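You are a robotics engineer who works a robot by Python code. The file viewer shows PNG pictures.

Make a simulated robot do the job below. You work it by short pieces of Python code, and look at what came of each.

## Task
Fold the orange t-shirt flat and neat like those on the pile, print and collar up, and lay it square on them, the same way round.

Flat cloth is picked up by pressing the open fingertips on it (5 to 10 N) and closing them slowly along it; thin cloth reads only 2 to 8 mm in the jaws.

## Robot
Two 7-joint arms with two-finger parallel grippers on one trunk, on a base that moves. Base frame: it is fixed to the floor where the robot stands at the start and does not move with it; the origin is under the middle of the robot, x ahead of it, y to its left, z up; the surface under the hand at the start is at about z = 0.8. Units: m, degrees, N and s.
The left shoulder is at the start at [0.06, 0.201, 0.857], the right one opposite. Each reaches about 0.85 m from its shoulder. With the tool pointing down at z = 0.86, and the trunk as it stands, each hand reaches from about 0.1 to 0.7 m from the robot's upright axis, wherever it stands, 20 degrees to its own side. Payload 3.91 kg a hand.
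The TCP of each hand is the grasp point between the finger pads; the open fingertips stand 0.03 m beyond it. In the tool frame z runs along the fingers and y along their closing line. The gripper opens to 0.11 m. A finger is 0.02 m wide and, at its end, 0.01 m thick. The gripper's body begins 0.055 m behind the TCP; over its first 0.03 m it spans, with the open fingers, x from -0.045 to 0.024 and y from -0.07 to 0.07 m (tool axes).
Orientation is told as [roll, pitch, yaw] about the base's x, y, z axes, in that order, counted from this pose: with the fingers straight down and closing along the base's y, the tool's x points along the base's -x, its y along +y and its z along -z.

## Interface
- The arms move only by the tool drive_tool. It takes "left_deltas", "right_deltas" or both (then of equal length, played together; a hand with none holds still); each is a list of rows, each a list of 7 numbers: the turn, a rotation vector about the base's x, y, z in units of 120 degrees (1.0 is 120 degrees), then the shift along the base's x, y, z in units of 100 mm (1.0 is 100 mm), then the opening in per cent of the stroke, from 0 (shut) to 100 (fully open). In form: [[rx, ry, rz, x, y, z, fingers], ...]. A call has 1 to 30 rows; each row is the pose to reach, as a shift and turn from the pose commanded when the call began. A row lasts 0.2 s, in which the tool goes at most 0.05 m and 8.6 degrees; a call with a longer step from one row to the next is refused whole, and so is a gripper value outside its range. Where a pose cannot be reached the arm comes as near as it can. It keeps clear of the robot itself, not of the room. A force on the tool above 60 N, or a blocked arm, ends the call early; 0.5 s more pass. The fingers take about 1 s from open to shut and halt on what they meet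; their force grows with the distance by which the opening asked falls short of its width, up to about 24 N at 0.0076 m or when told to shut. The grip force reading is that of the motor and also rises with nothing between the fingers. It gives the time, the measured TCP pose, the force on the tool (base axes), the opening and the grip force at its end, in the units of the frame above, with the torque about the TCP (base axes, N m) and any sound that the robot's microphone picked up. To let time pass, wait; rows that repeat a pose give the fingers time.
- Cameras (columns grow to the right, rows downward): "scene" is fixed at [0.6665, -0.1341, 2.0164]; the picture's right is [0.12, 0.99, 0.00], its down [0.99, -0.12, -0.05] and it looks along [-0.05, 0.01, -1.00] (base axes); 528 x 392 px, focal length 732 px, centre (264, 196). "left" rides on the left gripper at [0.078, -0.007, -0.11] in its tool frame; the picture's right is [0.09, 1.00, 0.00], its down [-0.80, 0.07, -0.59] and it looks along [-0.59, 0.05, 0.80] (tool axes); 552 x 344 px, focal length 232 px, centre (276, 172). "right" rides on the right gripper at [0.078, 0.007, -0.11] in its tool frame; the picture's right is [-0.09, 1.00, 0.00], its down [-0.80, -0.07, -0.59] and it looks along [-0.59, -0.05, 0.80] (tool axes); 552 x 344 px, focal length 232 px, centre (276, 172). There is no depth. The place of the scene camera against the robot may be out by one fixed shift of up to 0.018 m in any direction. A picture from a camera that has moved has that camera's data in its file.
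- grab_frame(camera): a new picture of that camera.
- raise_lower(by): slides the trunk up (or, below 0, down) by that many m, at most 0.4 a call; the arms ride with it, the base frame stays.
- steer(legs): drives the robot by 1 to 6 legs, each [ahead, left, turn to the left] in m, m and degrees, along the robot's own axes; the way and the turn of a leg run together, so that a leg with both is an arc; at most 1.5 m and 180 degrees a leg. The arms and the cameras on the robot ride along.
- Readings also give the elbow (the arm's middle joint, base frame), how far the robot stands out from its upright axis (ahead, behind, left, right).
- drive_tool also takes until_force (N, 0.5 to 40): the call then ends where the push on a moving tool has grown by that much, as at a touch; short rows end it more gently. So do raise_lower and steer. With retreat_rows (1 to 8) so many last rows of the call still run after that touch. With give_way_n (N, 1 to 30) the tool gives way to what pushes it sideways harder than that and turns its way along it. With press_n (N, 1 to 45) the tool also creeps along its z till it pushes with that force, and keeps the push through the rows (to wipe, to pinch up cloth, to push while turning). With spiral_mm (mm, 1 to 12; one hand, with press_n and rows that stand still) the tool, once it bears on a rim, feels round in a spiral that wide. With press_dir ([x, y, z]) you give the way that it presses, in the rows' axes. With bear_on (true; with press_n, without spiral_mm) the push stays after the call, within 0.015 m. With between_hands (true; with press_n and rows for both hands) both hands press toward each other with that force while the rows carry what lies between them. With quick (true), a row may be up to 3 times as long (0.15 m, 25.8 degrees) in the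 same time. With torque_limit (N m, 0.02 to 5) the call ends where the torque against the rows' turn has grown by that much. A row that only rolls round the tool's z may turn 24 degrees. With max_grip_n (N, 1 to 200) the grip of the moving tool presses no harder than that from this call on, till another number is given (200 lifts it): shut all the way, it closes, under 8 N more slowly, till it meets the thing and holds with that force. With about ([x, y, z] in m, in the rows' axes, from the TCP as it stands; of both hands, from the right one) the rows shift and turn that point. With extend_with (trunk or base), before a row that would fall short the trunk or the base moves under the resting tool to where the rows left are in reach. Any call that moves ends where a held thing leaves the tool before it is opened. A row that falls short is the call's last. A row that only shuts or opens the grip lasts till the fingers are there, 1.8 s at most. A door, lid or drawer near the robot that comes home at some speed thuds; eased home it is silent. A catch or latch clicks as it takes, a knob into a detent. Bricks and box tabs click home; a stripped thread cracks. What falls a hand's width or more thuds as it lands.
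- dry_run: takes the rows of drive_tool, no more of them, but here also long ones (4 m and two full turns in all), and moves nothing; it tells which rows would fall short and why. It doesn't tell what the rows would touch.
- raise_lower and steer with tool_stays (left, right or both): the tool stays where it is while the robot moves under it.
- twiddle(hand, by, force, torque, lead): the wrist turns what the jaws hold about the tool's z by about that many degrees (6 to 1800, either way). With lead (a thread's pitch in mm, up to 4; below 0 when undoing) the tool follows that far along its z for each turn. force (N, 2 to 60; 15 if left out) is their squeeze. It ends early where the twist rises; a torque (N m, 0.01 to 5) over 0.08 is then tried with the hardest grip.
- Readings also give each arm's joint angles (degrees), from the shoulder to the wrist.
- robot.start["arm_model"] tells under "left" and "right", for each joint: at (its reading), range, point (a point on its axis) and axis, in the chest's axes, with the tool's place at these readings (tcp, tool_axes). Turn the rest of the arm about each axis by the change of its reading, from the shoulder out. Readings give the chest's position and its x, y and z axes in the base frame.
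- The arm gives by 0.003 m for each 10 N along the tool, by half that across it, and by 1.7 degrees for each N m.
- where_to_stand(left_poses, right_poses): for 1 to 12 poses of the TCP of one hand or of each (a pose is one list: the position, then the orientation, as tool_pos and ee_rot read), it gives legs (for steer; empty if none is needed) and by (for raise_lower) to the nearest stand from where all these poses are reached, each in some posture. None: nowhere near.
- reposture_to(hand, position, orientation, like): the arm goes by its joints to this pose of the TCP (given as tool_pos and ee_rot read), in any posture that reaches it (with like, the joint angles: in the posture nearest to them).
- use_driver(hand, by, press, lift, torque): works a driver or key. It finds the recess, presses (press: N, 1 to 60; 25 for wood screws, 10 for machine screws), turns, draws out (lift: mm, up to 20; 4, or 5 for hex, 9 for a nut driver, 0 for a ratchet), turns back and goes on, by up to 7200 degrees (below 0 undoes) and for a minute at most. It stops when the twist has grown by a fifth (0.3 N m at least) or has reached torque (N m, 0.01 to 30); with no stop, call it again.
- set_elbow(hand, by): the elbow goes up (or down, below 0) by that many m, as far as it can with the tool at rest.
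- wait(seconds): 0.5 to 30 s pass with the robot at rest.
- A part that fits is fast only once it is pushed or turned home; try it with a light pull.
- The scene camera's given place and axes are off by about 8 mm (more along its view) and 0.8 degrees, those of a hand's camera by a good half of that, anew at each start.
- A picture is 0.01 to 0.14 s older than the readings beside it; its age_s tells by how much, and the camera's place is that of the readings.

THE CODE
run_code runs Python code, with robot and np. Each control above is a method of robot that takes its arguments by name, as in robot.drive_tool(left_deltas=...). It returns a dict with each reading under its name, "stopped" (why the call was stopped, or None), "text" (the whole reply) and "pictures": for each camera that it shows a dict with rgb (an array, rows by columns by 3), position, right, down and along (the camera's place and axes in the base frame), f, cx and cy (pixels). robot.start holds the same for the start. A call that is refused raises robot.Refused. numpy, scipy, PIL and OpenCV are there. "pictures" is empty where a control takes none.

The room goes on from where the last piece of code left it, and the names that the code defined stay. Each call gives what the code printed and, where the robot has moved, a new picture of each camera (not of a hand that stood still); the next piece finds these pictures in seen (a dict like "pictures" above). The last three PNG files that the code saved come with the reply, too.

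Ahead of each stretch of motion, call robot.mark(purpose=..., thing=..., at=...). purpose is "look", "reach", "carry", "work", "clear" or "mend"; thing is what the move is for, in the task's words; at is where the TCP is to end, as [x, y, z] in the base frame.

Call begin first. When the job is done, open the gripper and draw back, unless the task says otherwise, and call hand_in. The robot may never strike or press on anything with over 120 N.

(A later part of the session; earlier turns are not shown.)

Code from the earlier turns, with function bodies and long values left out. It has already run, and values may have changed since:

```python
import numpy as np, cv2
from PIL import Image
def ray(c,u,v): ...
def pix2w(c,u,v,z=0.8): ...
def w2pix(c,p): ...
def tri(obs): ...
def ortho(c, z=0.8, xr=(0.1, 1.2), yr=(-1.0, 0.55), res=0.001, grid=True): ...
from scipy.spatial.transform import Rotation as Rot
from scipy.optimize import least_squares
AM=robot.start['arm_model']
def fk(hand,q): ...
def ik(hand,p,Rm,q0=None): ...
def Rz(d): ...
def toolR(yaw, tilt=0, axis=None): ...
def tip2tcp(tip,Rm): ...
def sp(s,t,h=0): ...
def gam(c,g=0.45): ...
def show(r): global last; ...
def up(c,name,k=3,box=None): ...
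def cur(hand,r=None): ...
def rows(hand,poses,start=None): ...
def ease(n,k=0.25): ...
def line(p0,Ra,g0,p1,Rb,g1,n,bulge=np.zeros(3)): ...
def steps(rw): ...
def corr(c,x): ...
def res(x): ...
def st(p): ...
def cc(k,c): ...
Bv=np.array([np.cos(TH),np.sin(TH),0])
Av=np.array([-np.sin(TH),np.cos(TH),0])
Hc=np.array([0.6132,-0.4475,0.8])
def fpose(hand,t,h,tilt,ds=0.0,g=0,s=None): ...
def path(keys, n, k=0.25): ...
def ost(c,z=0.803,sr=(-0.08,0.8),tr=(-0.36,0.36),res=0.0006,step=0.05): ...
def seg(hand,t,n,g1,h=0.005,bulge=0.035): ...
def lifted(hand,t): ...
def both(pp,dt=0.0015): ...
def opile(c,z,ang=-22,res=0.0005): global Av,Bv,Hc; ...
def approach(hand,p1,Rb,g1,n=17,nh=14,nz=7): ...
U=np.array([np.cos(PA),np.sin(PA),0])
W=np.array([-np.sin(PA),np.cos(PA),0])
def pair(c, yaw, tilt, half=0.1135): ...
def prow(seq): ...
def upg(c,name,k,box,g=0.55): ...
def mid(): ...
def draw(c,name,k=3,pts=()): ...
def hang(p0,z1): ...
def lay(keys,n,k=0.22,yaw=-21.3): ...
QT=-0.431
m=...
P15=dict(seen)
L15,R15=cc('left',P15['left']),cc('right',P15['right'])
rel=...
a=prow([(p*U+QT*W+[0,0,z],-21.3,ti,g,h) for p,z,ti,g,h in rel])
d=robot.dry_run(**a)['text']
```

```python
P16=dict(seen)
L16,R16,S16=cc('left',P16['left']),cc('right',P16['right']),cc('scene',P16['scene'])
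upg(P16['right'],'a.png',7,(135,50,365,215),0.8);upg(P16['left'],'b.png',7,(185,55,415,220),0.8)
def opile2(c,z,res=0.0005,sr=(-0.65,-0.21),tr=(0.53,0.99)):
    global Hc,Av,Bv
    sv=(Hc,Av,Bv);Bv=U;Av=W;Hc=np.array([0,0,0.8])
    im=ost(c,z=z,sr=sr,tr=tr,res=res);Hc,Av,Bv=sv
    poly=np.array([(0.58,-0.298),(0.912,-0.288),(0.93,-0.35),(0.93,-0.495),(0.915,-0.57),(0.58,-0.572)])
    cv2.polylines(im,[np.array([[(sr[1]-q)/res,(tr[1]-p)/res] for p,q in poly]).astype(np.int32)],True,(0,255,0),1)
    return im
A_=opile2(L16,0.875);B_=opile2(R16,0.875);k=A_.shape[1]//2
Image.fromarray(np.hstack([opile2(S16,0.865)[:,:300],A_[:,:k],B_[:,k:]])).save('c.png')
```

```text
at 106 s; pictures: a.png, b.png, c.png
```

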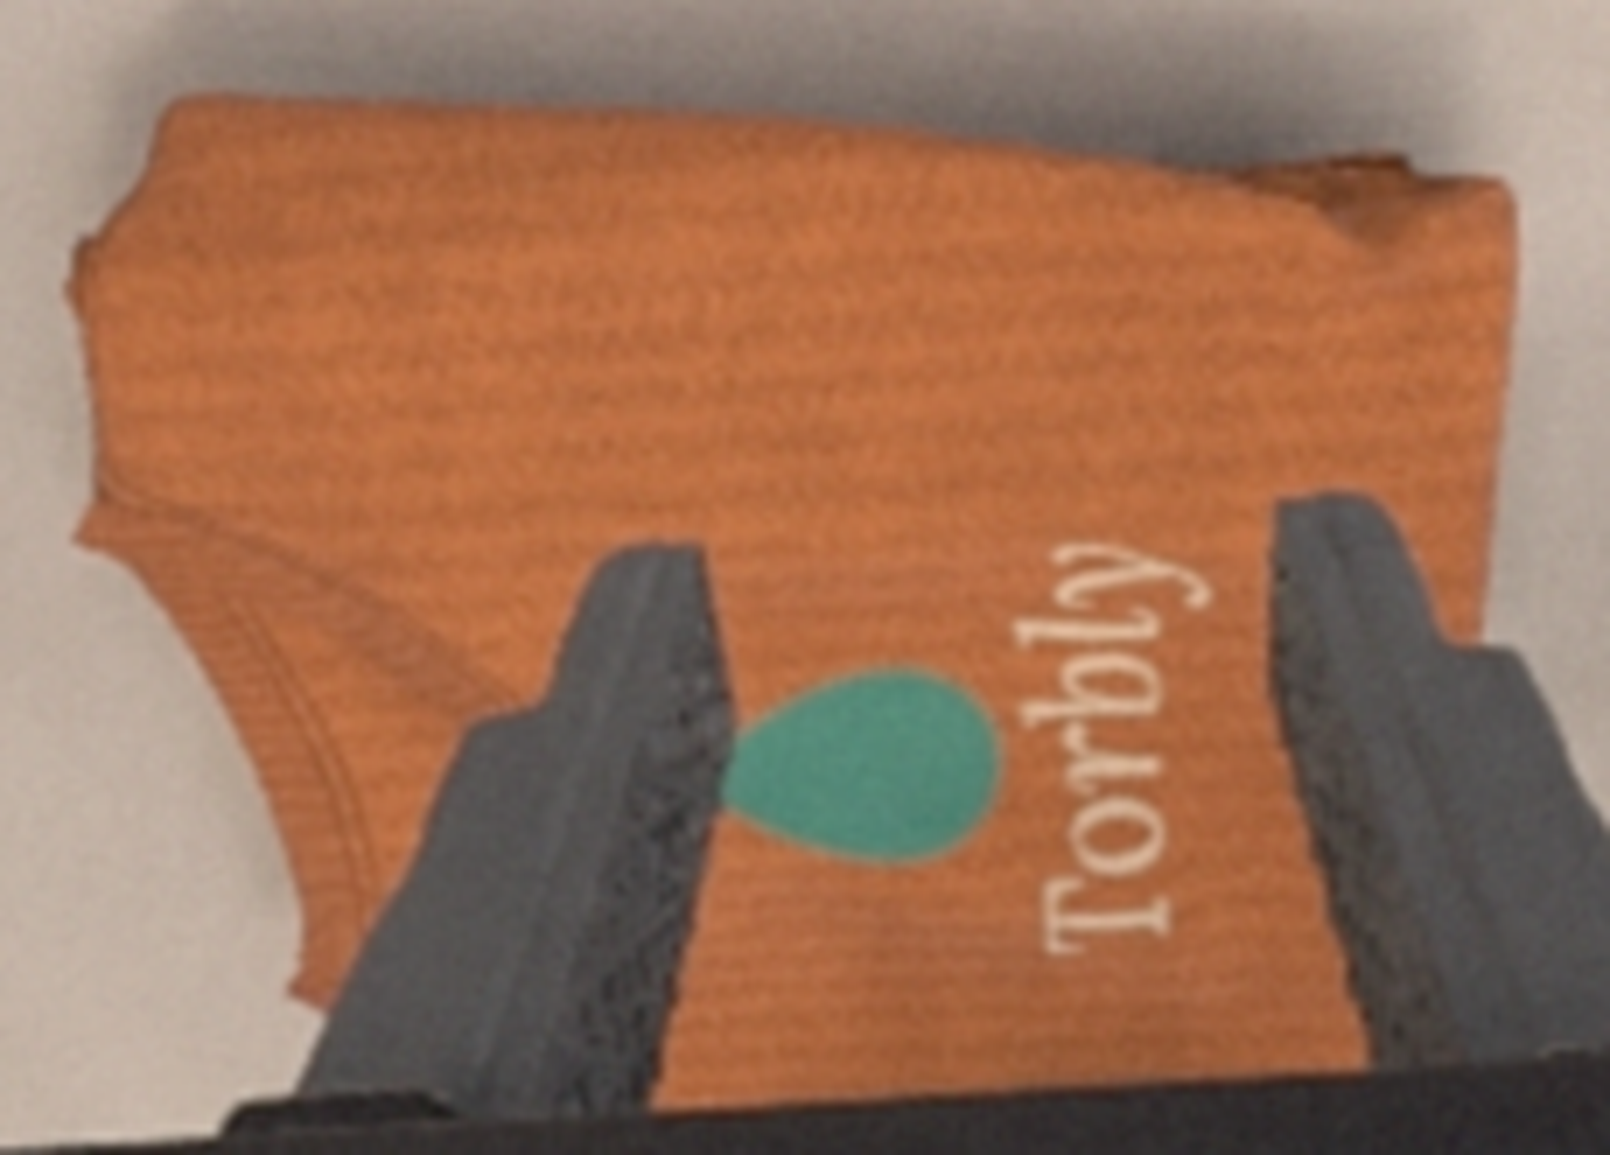

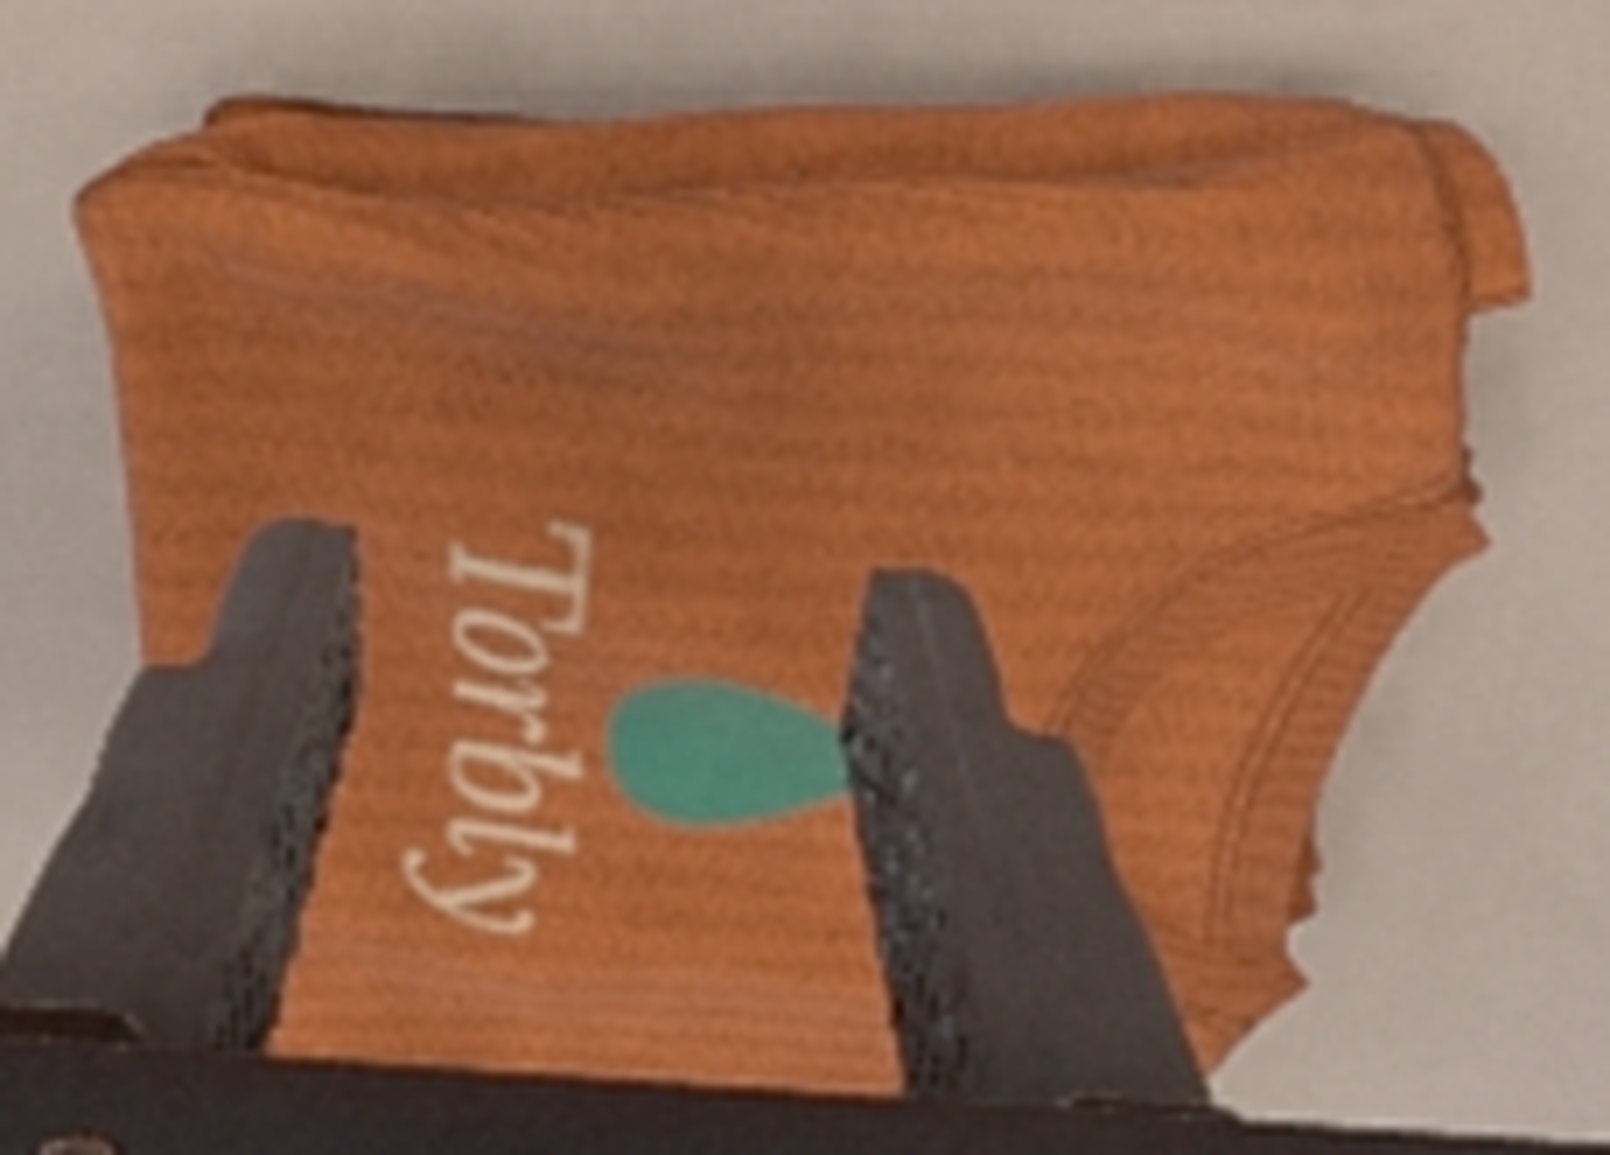

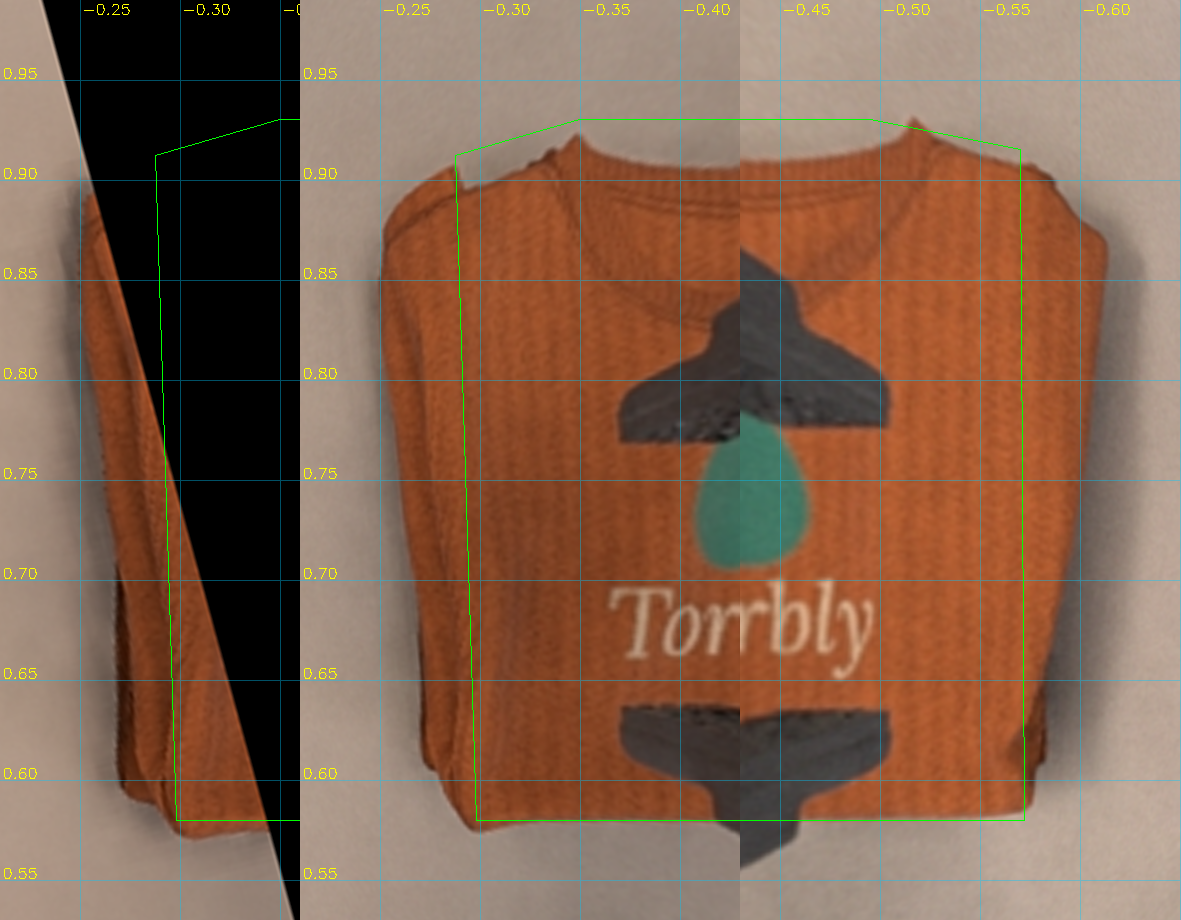

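```python
def pq(p): return np.round([p@U,p@W,p[2]],4)
def T(*o): p,e=tri(list(o));return pq(p),e
print('R shoulder',T((R15,106.7,24.2),(R16,160,64.3)))
print('L shoulder',T((L15,441.7,44.2),(L16,385,72.1)))
print('L collar tip',T((L16,185+1490/7,55+545/7),(R16,135+290/7,50+995/7)))
print('R collar tip',T((L16,185+1308/7,55+985/7),(R16,135+75/7,50+541/7)))
print('T',T((L16,185+583/7,55+523/7),(R16,135+1050/7,50+950/7)))
print('y',T((L16,185+405/7,55+858/7),(R16,135+1207/7,50+603/7)))
print('leaf base',T((L16,185+608/7,55+752/7),(R16,135+998/7,50+762/7)))
def mask(c):
    a=cv2.GaussianBlur(c['rgb'],(3,3),0).astype(float);return (a[...,0]>1.55*a[...,1]+2)&(a[...,0]>2*a[...,2])
# visual hull cross-sections from the views after lay-down
def section(p0,cams,qr,zr=(0.80,0.92),res=0.0004):
    qs=np.arange(qr[1],qr[0],-res);zs=np.arange(zr[1],zr[0],-res);Z,Q=np.meshgrid(zs,qs,indexing='ij')
    pts=p0*U+Q[...,None]*W+Z[...,None]*np.array([0,0,1.]);out=np.zeros(Z.shape+(3,),np.uint8)
    for i,c in enumerate(cams):
        u,v,a=w2pix(c,pts);m_=cv2.remap(mask(c).astype(np.uint8)*255,(u-.5).astype(np.float32),(v-.5).astype(np.float32),cv2.INTER_LINEAR,borderValue=255);out[...,i]=m_
    for z in np.arange(0.81,0.92,0.01): k=int((zr[1]-z)/res);out[k,::3]=128;cv2.putText(out,f'{z:.2f}',(0,k),0,0.4,(128,128,128),1)
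    for q in np.arange(np.ceil(qr[0]*50)/50,qr[1],0.02): k=int((qr[1]-q)/res);out[::3,min(k,out.shape[1]-1)]=128;cv2.putText(out,f'{q:.2f}',(k,10),0,0.35,(128,128,128),1)
    return out
Image.fromarray(np.vstack([np.hstack([section(p0,[L15,L16,S16],(-0.36,-0.2)),section(p0,[R15,R16],(-0.66,-0.5))]) for p0 in (0.85,0.80)])).save('a.png')
```

```text
R shoulder (array([ 0.8798, -0.6101,  0.8512]), [array([0.2, 1. ]), array([-0.2, -0.7])])
L shoulder (array([ 0.8698, -0.2568,  0.8617]), [array([ 0.5, -2.1]), array([-0.4,  1.5])])
L collar tip (array([ 0.934 , -0.3552,  0.8603]), [array([0.9, 0.3]), array([ 0.7, -0.3])])
R collar tip (array([ 0.938 , -0.5106,  0.8603]), [array([0.8, 0.3]), array([ 1. , -0.3])])
T (array([ 0.6957, -0.3648,  0.8738]), [array([0.9, 0.1]), array([ 0.7, -0.1])])
y (array([ 0.6506, -0.4766,  0.8736]), [array([0.3, 0. ]), array([ 0.3, -0. ])])
leaf base (array([ 0.707 , -0.4331,  0.8745]), [array([0.5, 0.1]), array([ 0.5, -0. ])])
at 106 s; pictures: a.png
```

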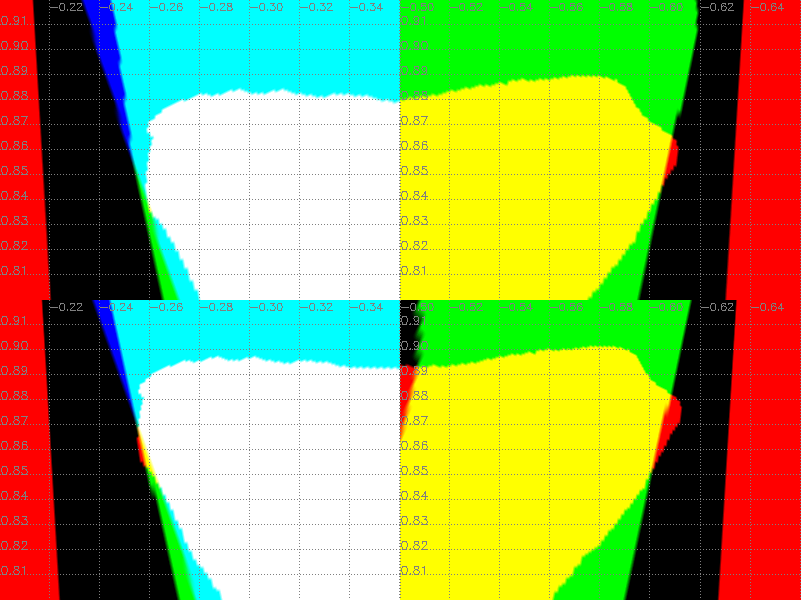

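```python
Z=np.array([0,0,1.])
def P3(p,q,z): return p*U+q*W+z*Z
def sideR(hand,beta,tilt):
    # tool points inward, yawed forward by beta, tilted from the vertical by tilt
    sg=1 if hand=='right' else -1;b=np.radians(beta)
    h=np.sin(b)*U+sg*np.cos(b)*W
    return toolR(-21.5-sg*beta,tilt,h)
RsR=sideR('right',35,55);RsL=sideR('left',35,58)
gR=P3(0.845,-0.588,0.856);gL=P3(0.825,-0.283,0.868)
def tipline(hand,tip1,R1,g0,g1,n,bulge=(0,0,0)):
    p0,Ra=cur(hand);return [(tip2tcp(p,Rm),Rm,g) for p,Rm,g in line(p0+0.03*Ra[:,2],Ra,g0,tip1,R1,g1,n,bulge)]
preR=gR-0.07*RsR[:,2];preL=gL-0.07*RsL[:,2]
la=rows('left',tipline('left',preL,RsL,45,45,23,0.02*W+0.02*Z));ra=rows('right',tipline('right',preR,RsR,45,45,23,-0.02*W+0.02*Z))
print(steps(la),steps(ra),pq(preL),pq(preR));print(robot.dry_run(left_deltas=la,right_deltas=ra)['text'])
def toChest(p,Rm,b=None):
    b=last if b is None else b;c=np.array(b['chest position']);A=Rz(b['robot x, y, heading'][2]);return A.T@(p-c),A.T@Rm
for hand,g_,Rs in(('left',gL,RsL),('right',gR,RsR)):
    for q0 in (last[hand+'_joint angles'],[-10,55,0,50,-60,60,60]):
        q,e,ea=ik(hand,*toChest(tip2tcp(g_,Rs),Rs),q0);print(hand,q.round(),round(e),round(ea))
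```

```text
(np.float64(0.0159), np.float64(7.48)) (np.float64(0.0166), np.float64(7.47)) [ 0.791  -0.2344  0.9051] [ 0.8121 -0.635   0.8962]
every row is in reach
left [  0.  75. -34.  63.  93.  59. -39.] 0 0
left [ 42.  84.  57.  63. -28.  32.  15.] 0 0
right [ 20.  74.   9.  56.  44.  38. -21.] 0 0
right [ 38.  84.  54.  56. -27.  35.  15.] 0 0
at 106 s; pictures: scene
```

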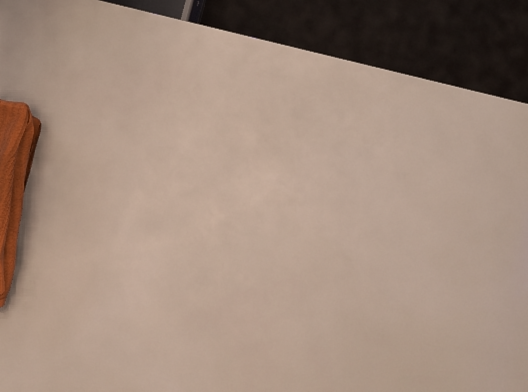

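```python
robot.mark(purpose='mend',thing='orange t-shirt: its side folds rolled open; take the top half by the shoulders to refold it',at=list(map(float,tip2tcp(gL,RsL))))
r=robot.drive_tool(left_deltas=la,right_deltas=ra);show(r)
```

```text
stopped: None t 111.0
left [0.6452, -0.4833, 0.9206] [-58.0, -0.1, 13.3] F [-0.1, 0.7, 0.1] w 0.049 g 0.1 q [-0.7, 67.8, -40.6, 72.1, 93.5, 67.2, -42.3]
right [0.5034, -0.9021, 0.9131] [55.0, 0.5, -56.5] F [-0.2, -0.2, 0.1] w 0.0499 g 0.1 q [22.9, 63.1, 5.6, 66.3, 48.3, 42.2, -25.7]
base [-0.0408, -0.4553, -21.3] chest [-0.0377, -0.4542, 1.137]
at 111 s; pictures: scene, right, left
```

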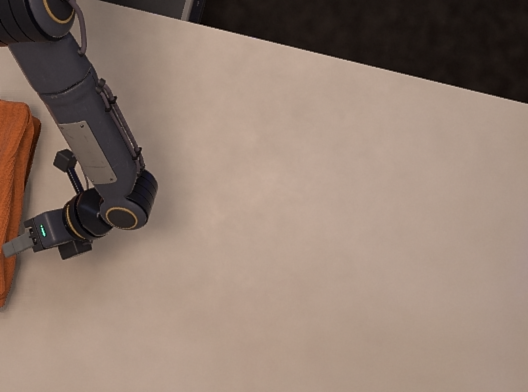

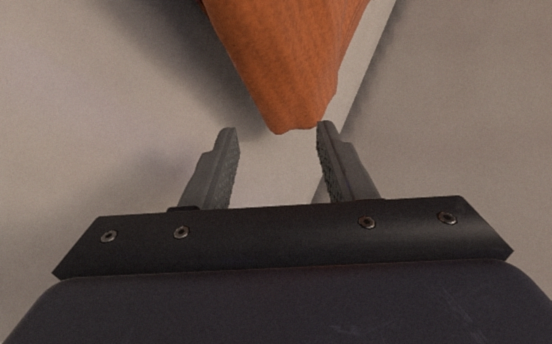

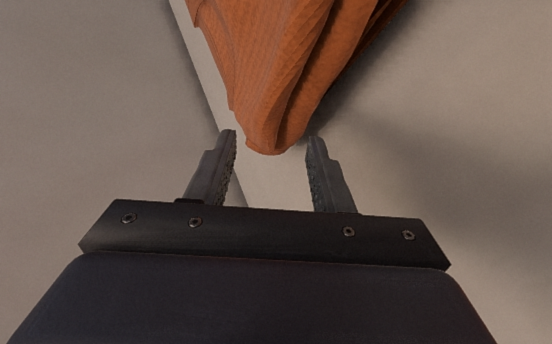

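```python
P17=dict(seen)
L17,R17=cc('left',P17['left']),cc('right',P17['right'])
def lines(c,box,k,segs,g=0.8):
    a=gam(c['rgb'][box[1]:box[3],box[0]:box[2]],g);im=np.array(Image.fromarray(a).resize((a.shape[1]*k,a.shape[0]*k),Image.LANCZOS))
    for pts,col,lab in segs:
        uv=[(np.array(w2pix(c,P3(*x))[:2])-box[:2])*k for x in pts]
        for i in range(len(uv)-1): cv2.line(im,tuple(map(int,uv[i])),tuple(map(int,uv[i+1])),col,1)
        if lab: cv2.putText(im,lab,tuple(map(int,uv[-1])),0,0.45,col,1)
    return im
sg=[]
for p0,col in((0.78,(0,255,255)),(0.825,(0,255,0)),(0.865,(255,255,0))):
    sg.append(([(p0,-0.26,0.83),(p0,-0.26,0.88)],col,f'{p0}'))
    for z in (0.84,0.85,0.86,0.87): sg.append(([(p0,-0.28,z),(p0,-0.26,z)],col,f'{z}'))
Image.fromarray(lines(L17,(180,0,420,170),6,sg)).save('a.png')
sg=[]
for p0,col in((0.80,(0,255,255)),(0.845,(0,255,0))):
    sg.append(([(p0,-0.605,0.83),(p0,-0.605,0.88)],col,f'{p0}'))
    for z in (0.84,0.85,0.86,0.87): sg.append(([(p0,-0.585,z),(p0,-0.605,z)],col,f'{z}'))
Image.fromarray(lines(R17,(170,0,410,170),6,sg)).save('b.png')
Image.fromarray(opile2(L16,0.858,res=0.00025,sr=(-0.34,-0.22),tr=(0.70,0.93))).save('c.png')
```

```text
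at 111 s; pictures: a.png, b.png, c.png
```

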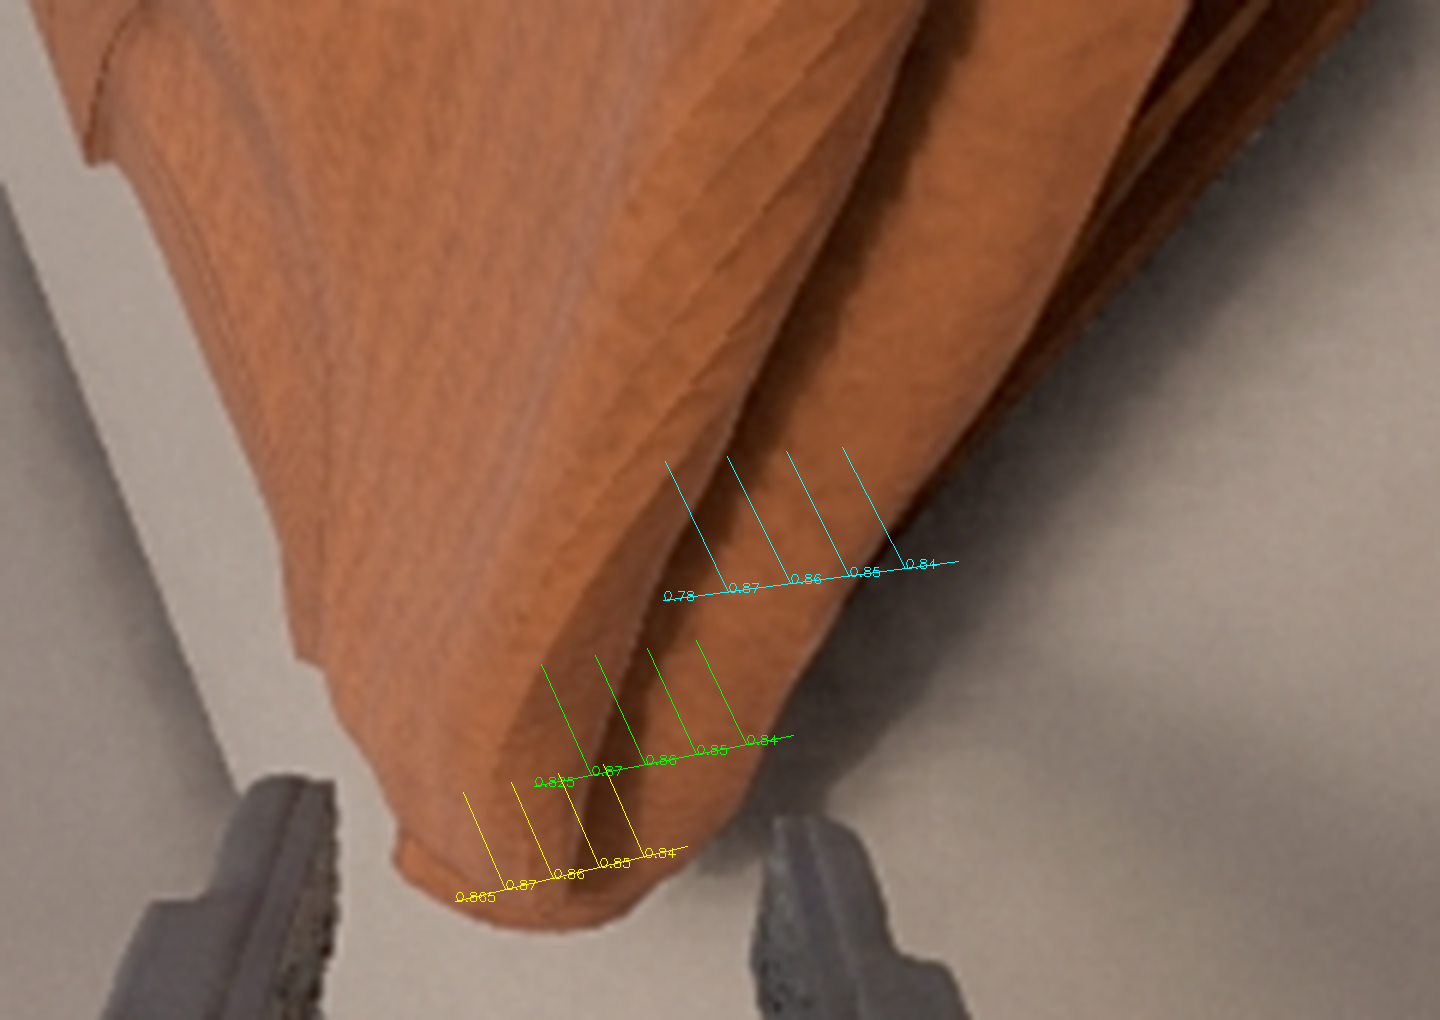

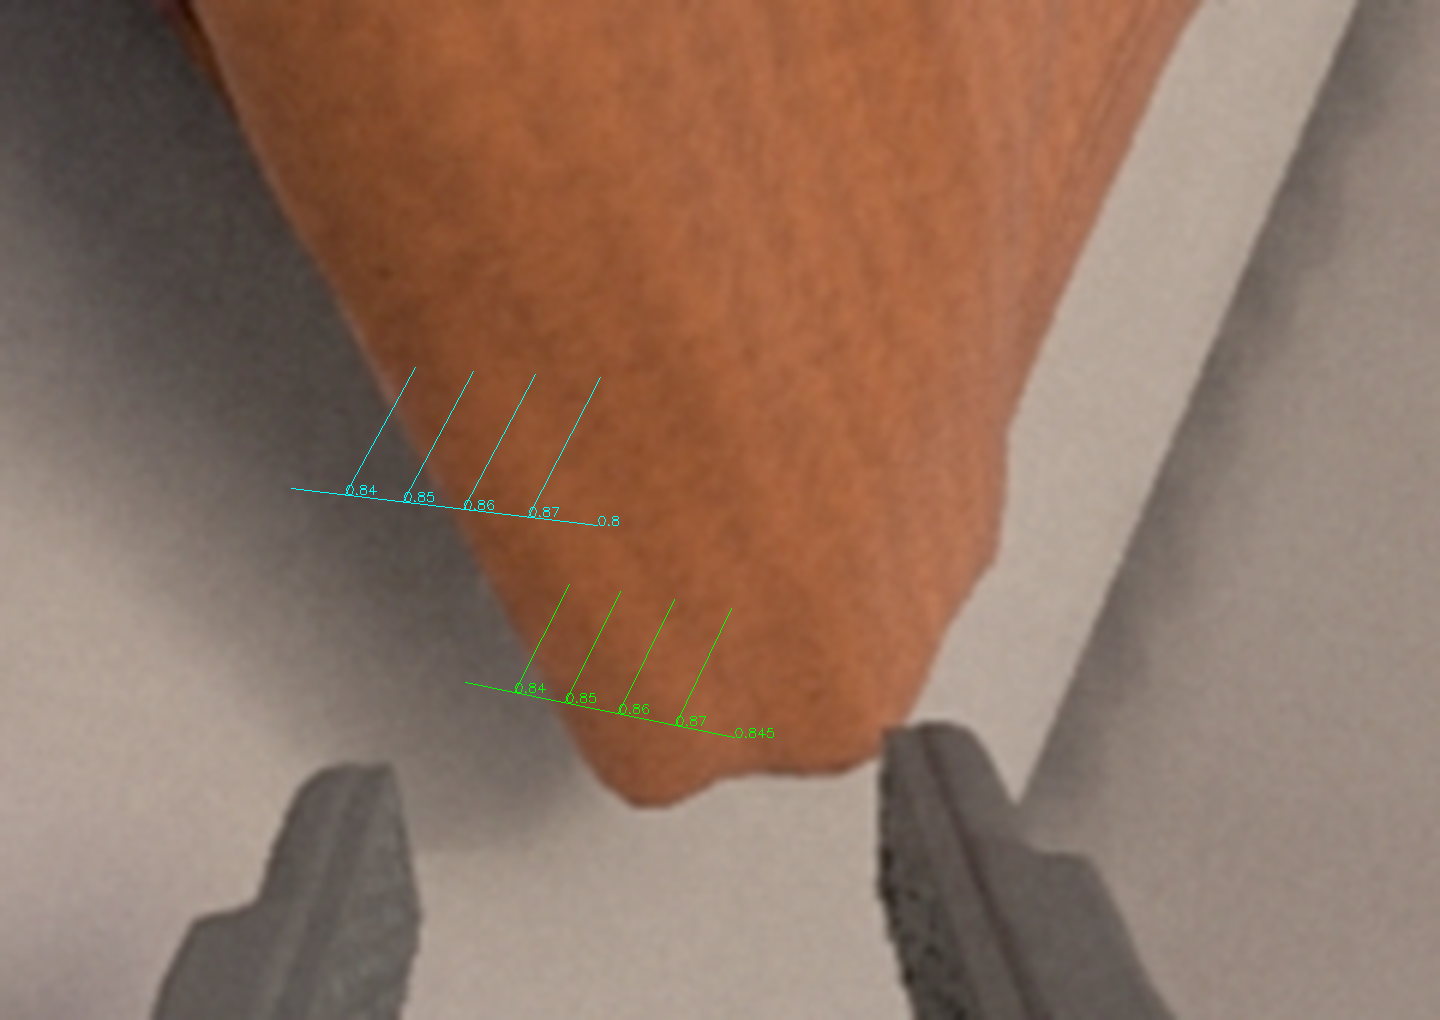

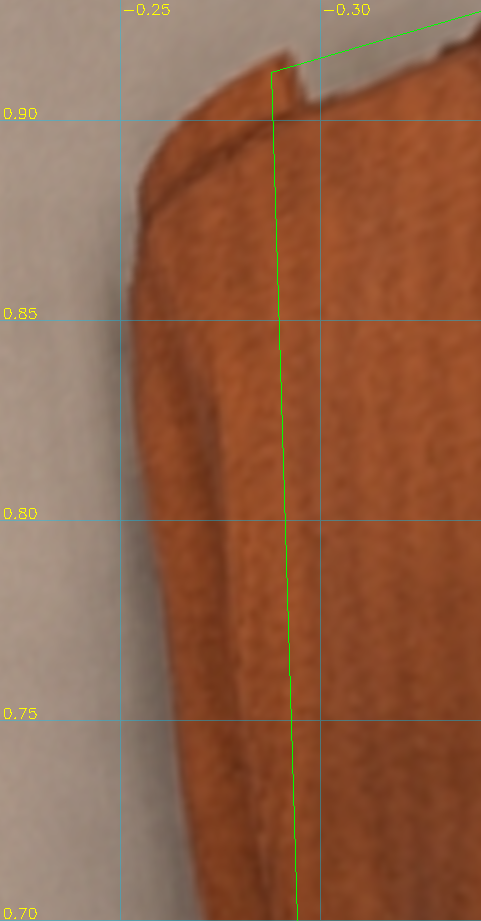

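```python
from scipy.interpolate import PchipInterpolator
def Aof(Rm): y=Rm[:,1];return y if y[2]>0 else -y
def lowtip(hand):
    p,Rm=cur(hand);return p+0.03*Rm[:,2]-last[hand+'_grip_width']/2*Aof(Rm)
def lowpose(pt,Rm,g,w=None): w=g*0.0011 if w is None else w;return (tip2tcp(np.asarray(pt)+w/2*Aof(Rm),Rm),Rm,g)
def spl(keys,n,k=0.25):
    K=np.array(keys,float);d=np.r_[0,np.cumsum(np.linalg.norm(np.diff(K[:,:3],axis=0),axis=1)+1e-4)];return PchipInterpolator(d/d[-1],K)(ease(n,k))
kl=[pq(lowtip('left')),(0.80,-0.250,0.861),(0.807,-0.263,0.853),(0.816,-0.278,0.855),(0.822,-0.288,0.864)]
kr=[pq(lowtip('right')),(0.815,-0.626,0.842),(0.826,-0.608,0.836),(0.835,-0.594,0.840),(0.839,-0.589,0.853)]
print(kl[0],kr[0])
la=rows('left',[lowpose(P3(*x),RsL,45) for x in spl(kl,11)]);ra=rows('right',[lowpose(P3(*x),RsR,45) for x in spl(kr,11)])
d=robot.dry_run(left_deltas=la,right_deltas=ra)['text'];print(d)
if 'every row' in d:
    r=robot.drive_tool(left_deltas=la,right_deltas=ra);show(r);print(pq(lowtip('left')),pq(lowtip('right')))
```

```text
[ 0.7846 -0.2234  0.8839] [ 0.8046 -0.6462  0.8755]
every row is in reach
stopped: None t 113.5
left [0.6566, -0.5568, 0.9013] [-57.8, -0.1, 13.8] F [-0.2, 2.2, 0.3] w 0.0492 g 0.5 q [-4.6, 73.8, -38.0, 65.1, 96.5, 60.2, -37.5]
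right [0.5555, -0.8609, 0.8908] [54.9, -0.3, -56.4] F [0.0, -0.7, -0.1] w 0.0499 g 0.0 q [17.0, 70.4, 5.8, 58.9, 48.3, 38.2, -22.5]
base [-0.0408, -0.4553, -21.3] chest [-0.0376, -0.454, 1.1359]
[ 0.8221 -0.2874  0.8645] [ 0.8384 -0.5892  0.8531]
at 114 s; pictures: scene, right, left
```

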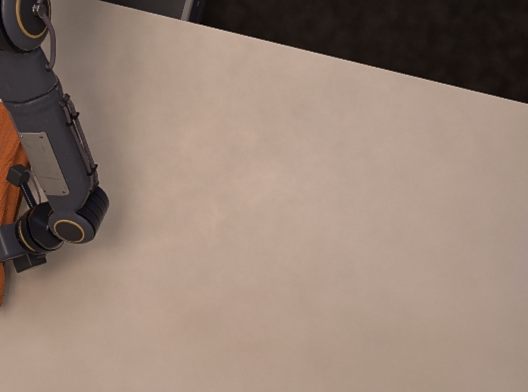

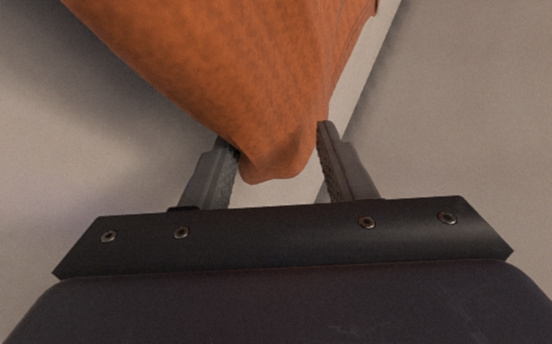

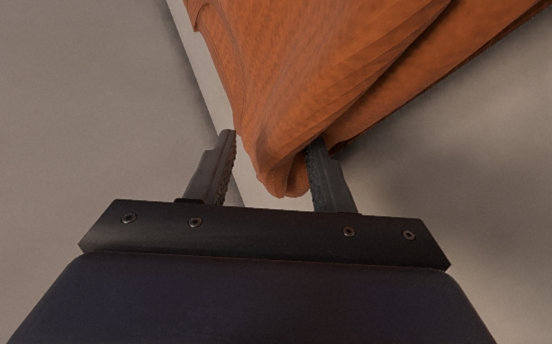

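```python
ll,lr_=lowtip('left'),lowtip('right')
gs=[36,27,18,10,0,0,0];ws=[0.044,0.036,0.027,0.018,0.010,0.005,0.005]
la=rows('left',[lowpose(ll+Z*0.004*(i+1)/7,RsL,g,w) for i,(g,w) in enumerate(zip(gs,ws))])
ra=rows('right',[lowpose(lr_+Z*0.006*(i+1)/7,RsR,g,w) for i,(g,w) in enumerate(zip(gs,ws))])
r=robot.drive_tool(left_deltas=la,right_deltas=ra);show(r)
print('LED',T((L16,15,127),(R16,502,188)))
def RV(ax,d): return Rot.from_rotvec(np.asarray(ax)*np.radians(d)).as_matrix()
HALF=0.150
def grip(c,yaw,th,ph,half=None):
    # c fingertip midpoint, yaw of the line against U, th spin about the line, ph bend of the edges
    half=HALF if half is None else half
    A=Rz(yaw);l=A@W
    Rl=A@RV(-W,th)@RV(U,-ph)@RsL;Rr=A@RV(-W,th)@RV(U,ph)@RsR
    return (tip2tcp(c+half*l,Rl),Rl),(tip2tcp(c-half*l,Rr),Rr)
def simulate(keys,n=5):
    # keys in the robot's frame: ahead,left,z,yaw,th,ph
    K=np.array(keys,float);q={h:np.array(last[h+'_joint angles']) for h in('left','right')};B=Rz(21.5)
    for i in range(len(K)-1):
        for e in np.linspace(0,1,n+1)[1:]:
            x=K[i]+(K[i+1]-K[i])*e;ps=grip(P3(x[0],x[1],x[2]),*x[3:]);out=[]
            for h,(p,Rm) in zip(('left','right'),ps):
                q[h],er,ea=ik(h,B@(p-[0,0,1.1365]),B@Rm,q[h]);out.append(f'{q[h].round().astype(int).tolist()} {er:.0f}/{ea:.0f}')
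        print(K[i+1].round(2).tolist(),*out)
simulate([(0.70,0,0.865,0,0,0),(0.64,0,1.03,0,35,15),(0.55,0,1.15,0,70,45),(0.62,0,1.46,0,90,80),(0.74,-0.13,1.40,23,90,90),(0.60,-0.19,1.15,23,115,90),(0.47,-0.245,0.98,23,145,95),(0.36,-0.29,0.83,23,165,100)])
```

```text
stopped: None t 118.8
left [0.6538, -0.5457, 0.8871] [-58.3, 0.1, 13.3] F [-0.2, -1.5, 2.0] w 0.0072 g 16.1 q [-3.0, 75.3, -38.3, 64.8, 97.5, 62.0, -39.6]
right [0.5464, -0.8671, 0.88] [55.5, 0.1, -56.3] F [1.4, 1.6, 3.7] w 0.0072 g 16.9 q [19.1, 71.4, 6.8, 59.0, 48.6, 38.9, -24.6]
base [-0.0407, -0.4553, -21.3] chest [-0.0379, -0.454, 1.1364]
LED (array([ 0.3056, -0.3723,  0.9265]), [array([-1.1,  0.3]), array([-0.9, -0.3])])
[0.64, 0.0, 1.03, 0.0, 35.0, 15.0] [2, 60, -30, 86, 111, 85, -78] 0/0 [46, 63, 41, 87, 63, 39, -75] 0/0
[0.55, 0.0, 1.15, 0.0, 70.0, 45.0] [16, 59, -7, 76, 90, 113, -92] 0/0 [49, 69, 50, 79, 50, 79, -81] 0/0
[0.62, 0.0, 1.46, 0.0, 90.0, 80.0] [5, 72, 66, 4, 53, 108, -26] 46/13 [6, 71, 67, 4, 50, 108, -27] 44/12
[0.74, -0.13, 1.4, 23.0, 90.0, 90.0] [-3, 80, 107, 4, 0, 94, -45] 45/13 [8, 85, 145, 4, 2, 97, 6] 166/48
[0.6, -0.19, 1.15, 23.0, 115.0, 90.0] [12, 97, 98, 36, -18, 101, -76] 0/0 [24, 107, 145, 30, 5, 113, -3] 135/54
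[0.47, -0.24, 0.98, 23.0, 145.0, 95.0] [26, 102, 83, 76, -43, 78, -86] 0/0 [16, 91, 145, 4, 162, 113, 143] 79/48
[0.36, -0.29, 0.83, 23.0, 165.0, 100.0] [26, 106, 63, 96, -70, 55, -78] 0/0 [28, 102, 145, 4, 162, 113, 140] 78/24
at 119 s; pictures: scene, right, left
```

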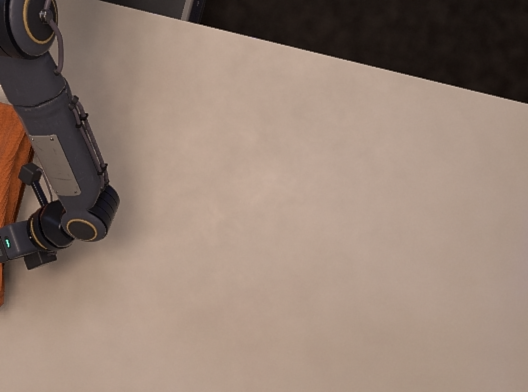

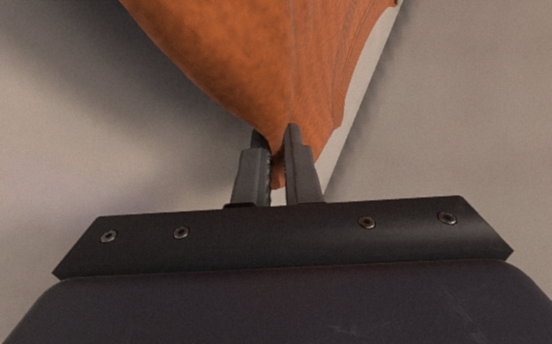

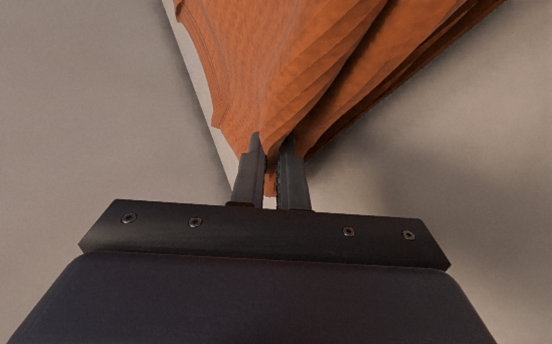

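```python
print('A');simulate([(0.70,0,0.865,0,0,0),(0.64,0,1.03,0,35,0),(0.55,0,1.15,0,65,0),(0.60,0,1.46,0,85,-10),(0.68,-0.15,1.40,20,90,-10),(0.57,-0.19,1.15,20,115,15),(0.47,-0.235,0.98,20,145,55),(0.37,-0.27,0.83,20,165,95)])
```

```text
A
[0.64, 0.0, 1.03, 0.0, 35.0, 0.0] [-7, 55, -36, 96, 117, 74, -87] 0/0 [54, 65, 58, 97, 61, 11, -85] 0/0
[0.55, 0.0, 1.15, 0.0, 65.0, 0.0] [-9, 42, -36, 115, 121, 95, -117] 0/0 [74, 85, 88, 117, 47, 1, -106] 0/0
[0.6, 0.0, 1.46, 0.0, 85.0, -10.0] [-28, 17, -36, 93, 123, 61, -107] 0/0 [52, 61, 108, 94, 52, -8, -102] 0/0
[0.68, -0.15, 1.4, 20.0, 90.0, -10.0] [-15, 31, 8, 96, 162, 57, -170] 6/6 [26, 66, 69, 13, 31, 74, -62] 0/0
[0.57, -0.19, 1.15, 20.0, 115.0, 15.0] [-25, 65, -24, 104, 138, 113, -170] 5/2 [37, 93, 109, 14, 0, 113, -81] 20/7
[0.47, -0.24, 0.98, 20.0, 145.0, 55.0] [-35, 84, -48, 86, 109, 113, -170] 30/12 [47, 73, 40, 44, 0, 113, -157] 84/36
[0.37, -0.27, 0.83, 20.0, 165.0, 95.0] [-67, 115, -72, 94, 122, 113, -170] 6/2 [50, 81, 57, 53, -65, 113, -170] 30/13
at 119 s; pictures: none, as the robot has not moved
```

```python
def ikfam(h,c,yaw,th,ph0,q0,wph=0.15,wq=0.004):
    m=AM[h];lo,hi=np.array(m['range']).T;B=Rz(21.5);i=0 if h=='left' else 1
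    def f(x):
        p,Rm=grip(c,yaw,th,x[7])[i];tip=B@(p+0.03*Rm[:,2]-[0,0,1.1365]);a,b,_=fk(h,x[:7])
        return np.r_[(a+0.03*b[:,2]-tip)*3000,np.degrees(Rot.from_matrix(b@(B@Rm).T).as_rotvec()),(x[7]-ph0)*wph,(x[:7]-q0)*0.05,max(0,25-x[3])*2]
    r=least_squares(f,np.r_[np.clip(q0,lo+6.1,hi-6.1),ph0],bounds=(np.r_[lo+6,-60],np.r_[hi-6,140]),max_nfev=40)
    return r.x[:7],r.x[7],np.linalg.norm(r.fun[:3])/3,np.linalg.norm(r.fun[3:6]),fk(h,r.x[:7])[1][:,2]
def sim2(keys,n=3,wph=0.15):
    K=np.array(keys,float);q={h:np.array(last[h+'_joint angles']) for h in('left','right')}
    for i in range(len(K)-1):
        for e in np.linspace(0,1,n+1)[1:]:
            x=K[i]+(K[i+1]-K[i])*e;out=[]
            for h in('left','right'):
                q[h],ph,er,ea,d=ikfam(h,P3(*x[:3]),x[3],x[4],x[5],q[h],wph);out.append(f'{q[h].round().astype(int).tolist()} ph{ph:.0f} e{er:.0f}/{ea:.0f} dz{d[2]:.2f}')
        print(K[i+1].round(2).tolist(),*out)
head=[(0.70,0,0.865,0,0,0),(0.55,0,1.15,0,65,0),(0.60,0,1.46,0,80,-10)]
print('straight');sim2(head+[(0.76,0,1.40,0,85,-10),(0.58,0,1.18,0,110,15),(0.45,0,1.0,0,140,60),(0.35,0,0.84,0,160,100)],wph=0.5)
print('offset');sim2(head+[(0.70,-0.14,1.40,5,80,-10),(0.57,-0.17,1.18,5,105,15),(0.47,-0.2,1.0,5,130,60),(0.37,-0.22,0.84,5,150,100)],wph=0.5)
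```

```text
straight
[0.55, 0.0, 1.15, 0.0, 65.0, 0.0] [-11, 43, -39, 115, 122, 96, -116] ph0 e0/0 dz0.22 [60, 48, 53, 116, 99, 44, -135] ph1 e0/0 dz0.19
[0.6, 0.0, 1.46, 0.0, 80.0, -10.0] [-32, 15, -39, 92, 119, 57, -100] ph-10 e0/0 dz0.37 [52, 22, 70, 94, 111, 27, -120] ph-10 e0/0 dz0.35
[0.76, 0.0, 1.4, 0.0, 85.0, -10.0] [-13, 48, -34, 57, 132, 64, -97] ph-10 e0/0 dz0.43 [26, 51, 53, 60, 87, 29, -115] ph-11 e0/0 dz0.41
[0.58, 0.0, 1.18, 0.0, 110.0, 15.0] [16, 58, -4, 76, 97, 109, -138] ph15 e0/0 dz0.57 [46, 68, 48, 79, 62, 77, -134] ph15 e0/0 dz0.57
[0.45, 0.0, 1.0, 0.0, 140.0, 60.0] [37, 78, 40, 59, 13, 109, -145] ph59 e0/1 dz0.06 [36, 76, 34, 60, 18, 109, -147] ph60 e0/0 dz0.08
[0.35, 0.0, 0.84, 0.0, 160.0, 100.0] [29, 72, 27, 82, -21, 82, -148] ph100 e0/0 dz-0.56 [28, 70, 22, 82, -15, 79, -153] ph100 e0/0 dz-0.55
offset
[0.55, 0.0, 1.15, 0.0, 65.0, 0.0] [-11, 43, -39, 115, 122, 96, -116] ph0 e0/0 dz0.22 [60, 48, 53, 116, 99, 44, -135] ph1 e0/0 dz0.19
[0.6, 0.0, 1.46, 0.0, 80.0, -10.0] [-32, 15, -39, 92, 119, 57, -100] ph-10 e0/0 dz0.37 [52, 22, 70, 94, 111, 27, -120] ph-10 e0/0 dz0.35
[0.7, -0.14, 1.4, 5.0, 80.0, -10.0] [-38, 38, -35, 83, 148, 51, -120] ph-10 e0/0 dz0.37 [40, 43, 46, 57, 69, 47, -82] ph-11 e0/0 dz0.34
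[0.57, -0.17, 1.18, 5.0, 105.0, 15.0] [-17, 61, -24, 93, 127, 109, -147] ph15 e0/0 dz0.55 [52, 70, 48, 54, 56, 97, -105] ph15 e0/0 dz0.55
[0.47, -0.2, 1.0, 5.0, 130.0, 60.0] [-7, 79, -15, 66, 72, 109, -159] ph60 e0/0 dz0.16 [68, 102, 89, 46, 0, 109, -113] ph25 e0/14 dz0.50
[0.37, -0.22, 0.84, 5.0, 150.0, 100.0] [-26, 88, -28, 67, 52, 92, -164] ph100 e0/0 dz-0.43 [36, 75, 19, 52, -35, 109, -166] ph109 e0/5 dz-0.54
at 119 s; pictures: none, as the robot has not moved
```

```python
def tipof(h): p,Rm=cur(h);return p+0.03*Rm[:,2]
cg=(tipof('left')+tipof('right'))/2;OFF=tipof('left')-cg;print(pq(cg),pq(OFF))
def grip2(c,yaw,th,ph,k=1.0):
    A=Rz(yaw)@RV(-W,th);o=A@(OFF*k)
    Rl=A@RV(U,-ph)@RsL;Rr=A@RV(U,ph)@RsR
    return (tip2tcp(c+o,Rl),Rl),(tip2tcp(c-o,Rr),Rr)
def grows(seq):
    Ls=[];Rs=[]
    for p,q,z,yaw,th,ph,k,g in seq:
        l,r_=grip2(P3(p,q,z),yaw,th,ph,k);Ls.append((*l,g));Rs.append((*r_,g))
    return dict(left_deltas=rows('left',Ls),right_deltas=rows('right',Rs))
def go(a,**kw):
    s=(steps(a['left_deltas']),steps(a['right_deltas']));d=robot.dry_run(**a)['text'];print(s,d)
    if 'every row' in d:
        r=robot.drive_tool(**a,**kw);show(r);return r
p0,q0,z0=pq(cg)
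a=grows(spl([(p0,q0,z0,0,0,0,1,0),(p0-0.005,q0,z0+0.04,0,8,0,1.01,0),(0.775,q0,1.0,0,32,0,1.02,0)],9))
robot.mark(purpose='mend',thing='orange t-shirt: open it and lay it face down on the table to refold the sides',at=list(map(float,grip2(P3(0.775,q0,1.0),0,32,0)[0][0])))
r=go(a)
```

```text
[ 0.8316 -0.4376  0.8672] [-0.0087  0.1486  0.0042]
((np.float64(0.0199), np.float64(4.79)), (np.float64(0.0212), np.float64(4.79))) every row is in reach
stopped: None t 121.3
left [0.5951, -0.5207, 1.005] [-77.5, -25.9, 18.2] F [-0.9, -1.6, -0.5] w 0.0067 g 15.6 q [-5.7, 56.7, -33.7, 95.8, 116.7, 72.2, -87.7]
right [0.4863, -0.8482, 1.0074] [74.3, -25.6, -61.2] F [0.5, 2.1, -1.1] w 0.0065 g 15.5 q [48.3, 61.9, 47.7, 93.1, 70.1, 17.1, -87.6]
base [-0.0407, -0.4553, -21.3] chest [-0.0383, -0.4542, 1.136]
at 121 s; pictures: scene, right, left
```

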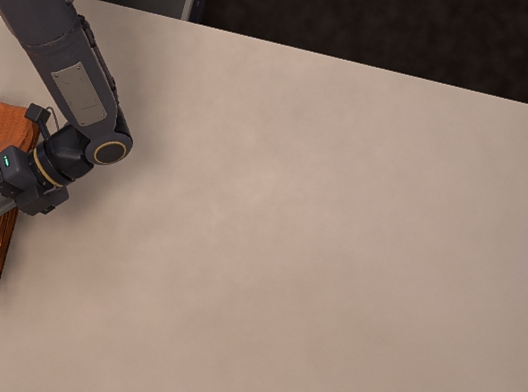

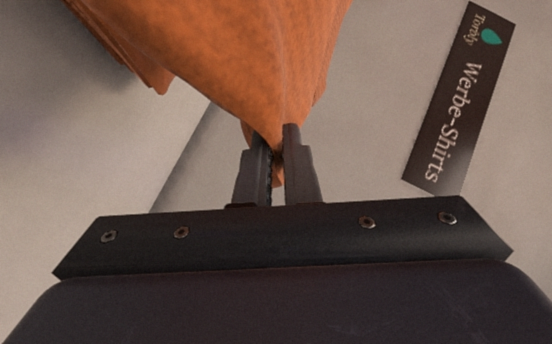

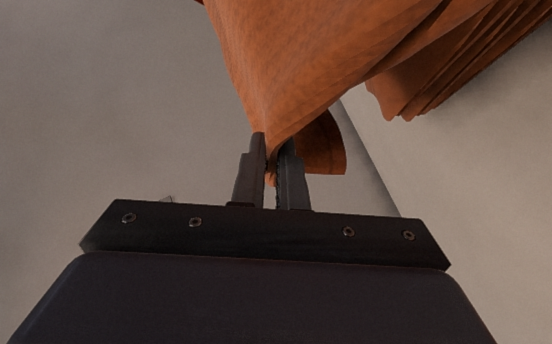

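```python
P18=dict(seen)
upg(P18['left'],'a.png',5,(190,0,520,210),0.7);upg(P18['right'],'b.png',5,(50,0,370,210),0.7);upg(P18['scene'],'c.png',5,(0,80,100,310),0.7)
```

```text
at 121 s; pictures: a.png, b.png, c.png
```

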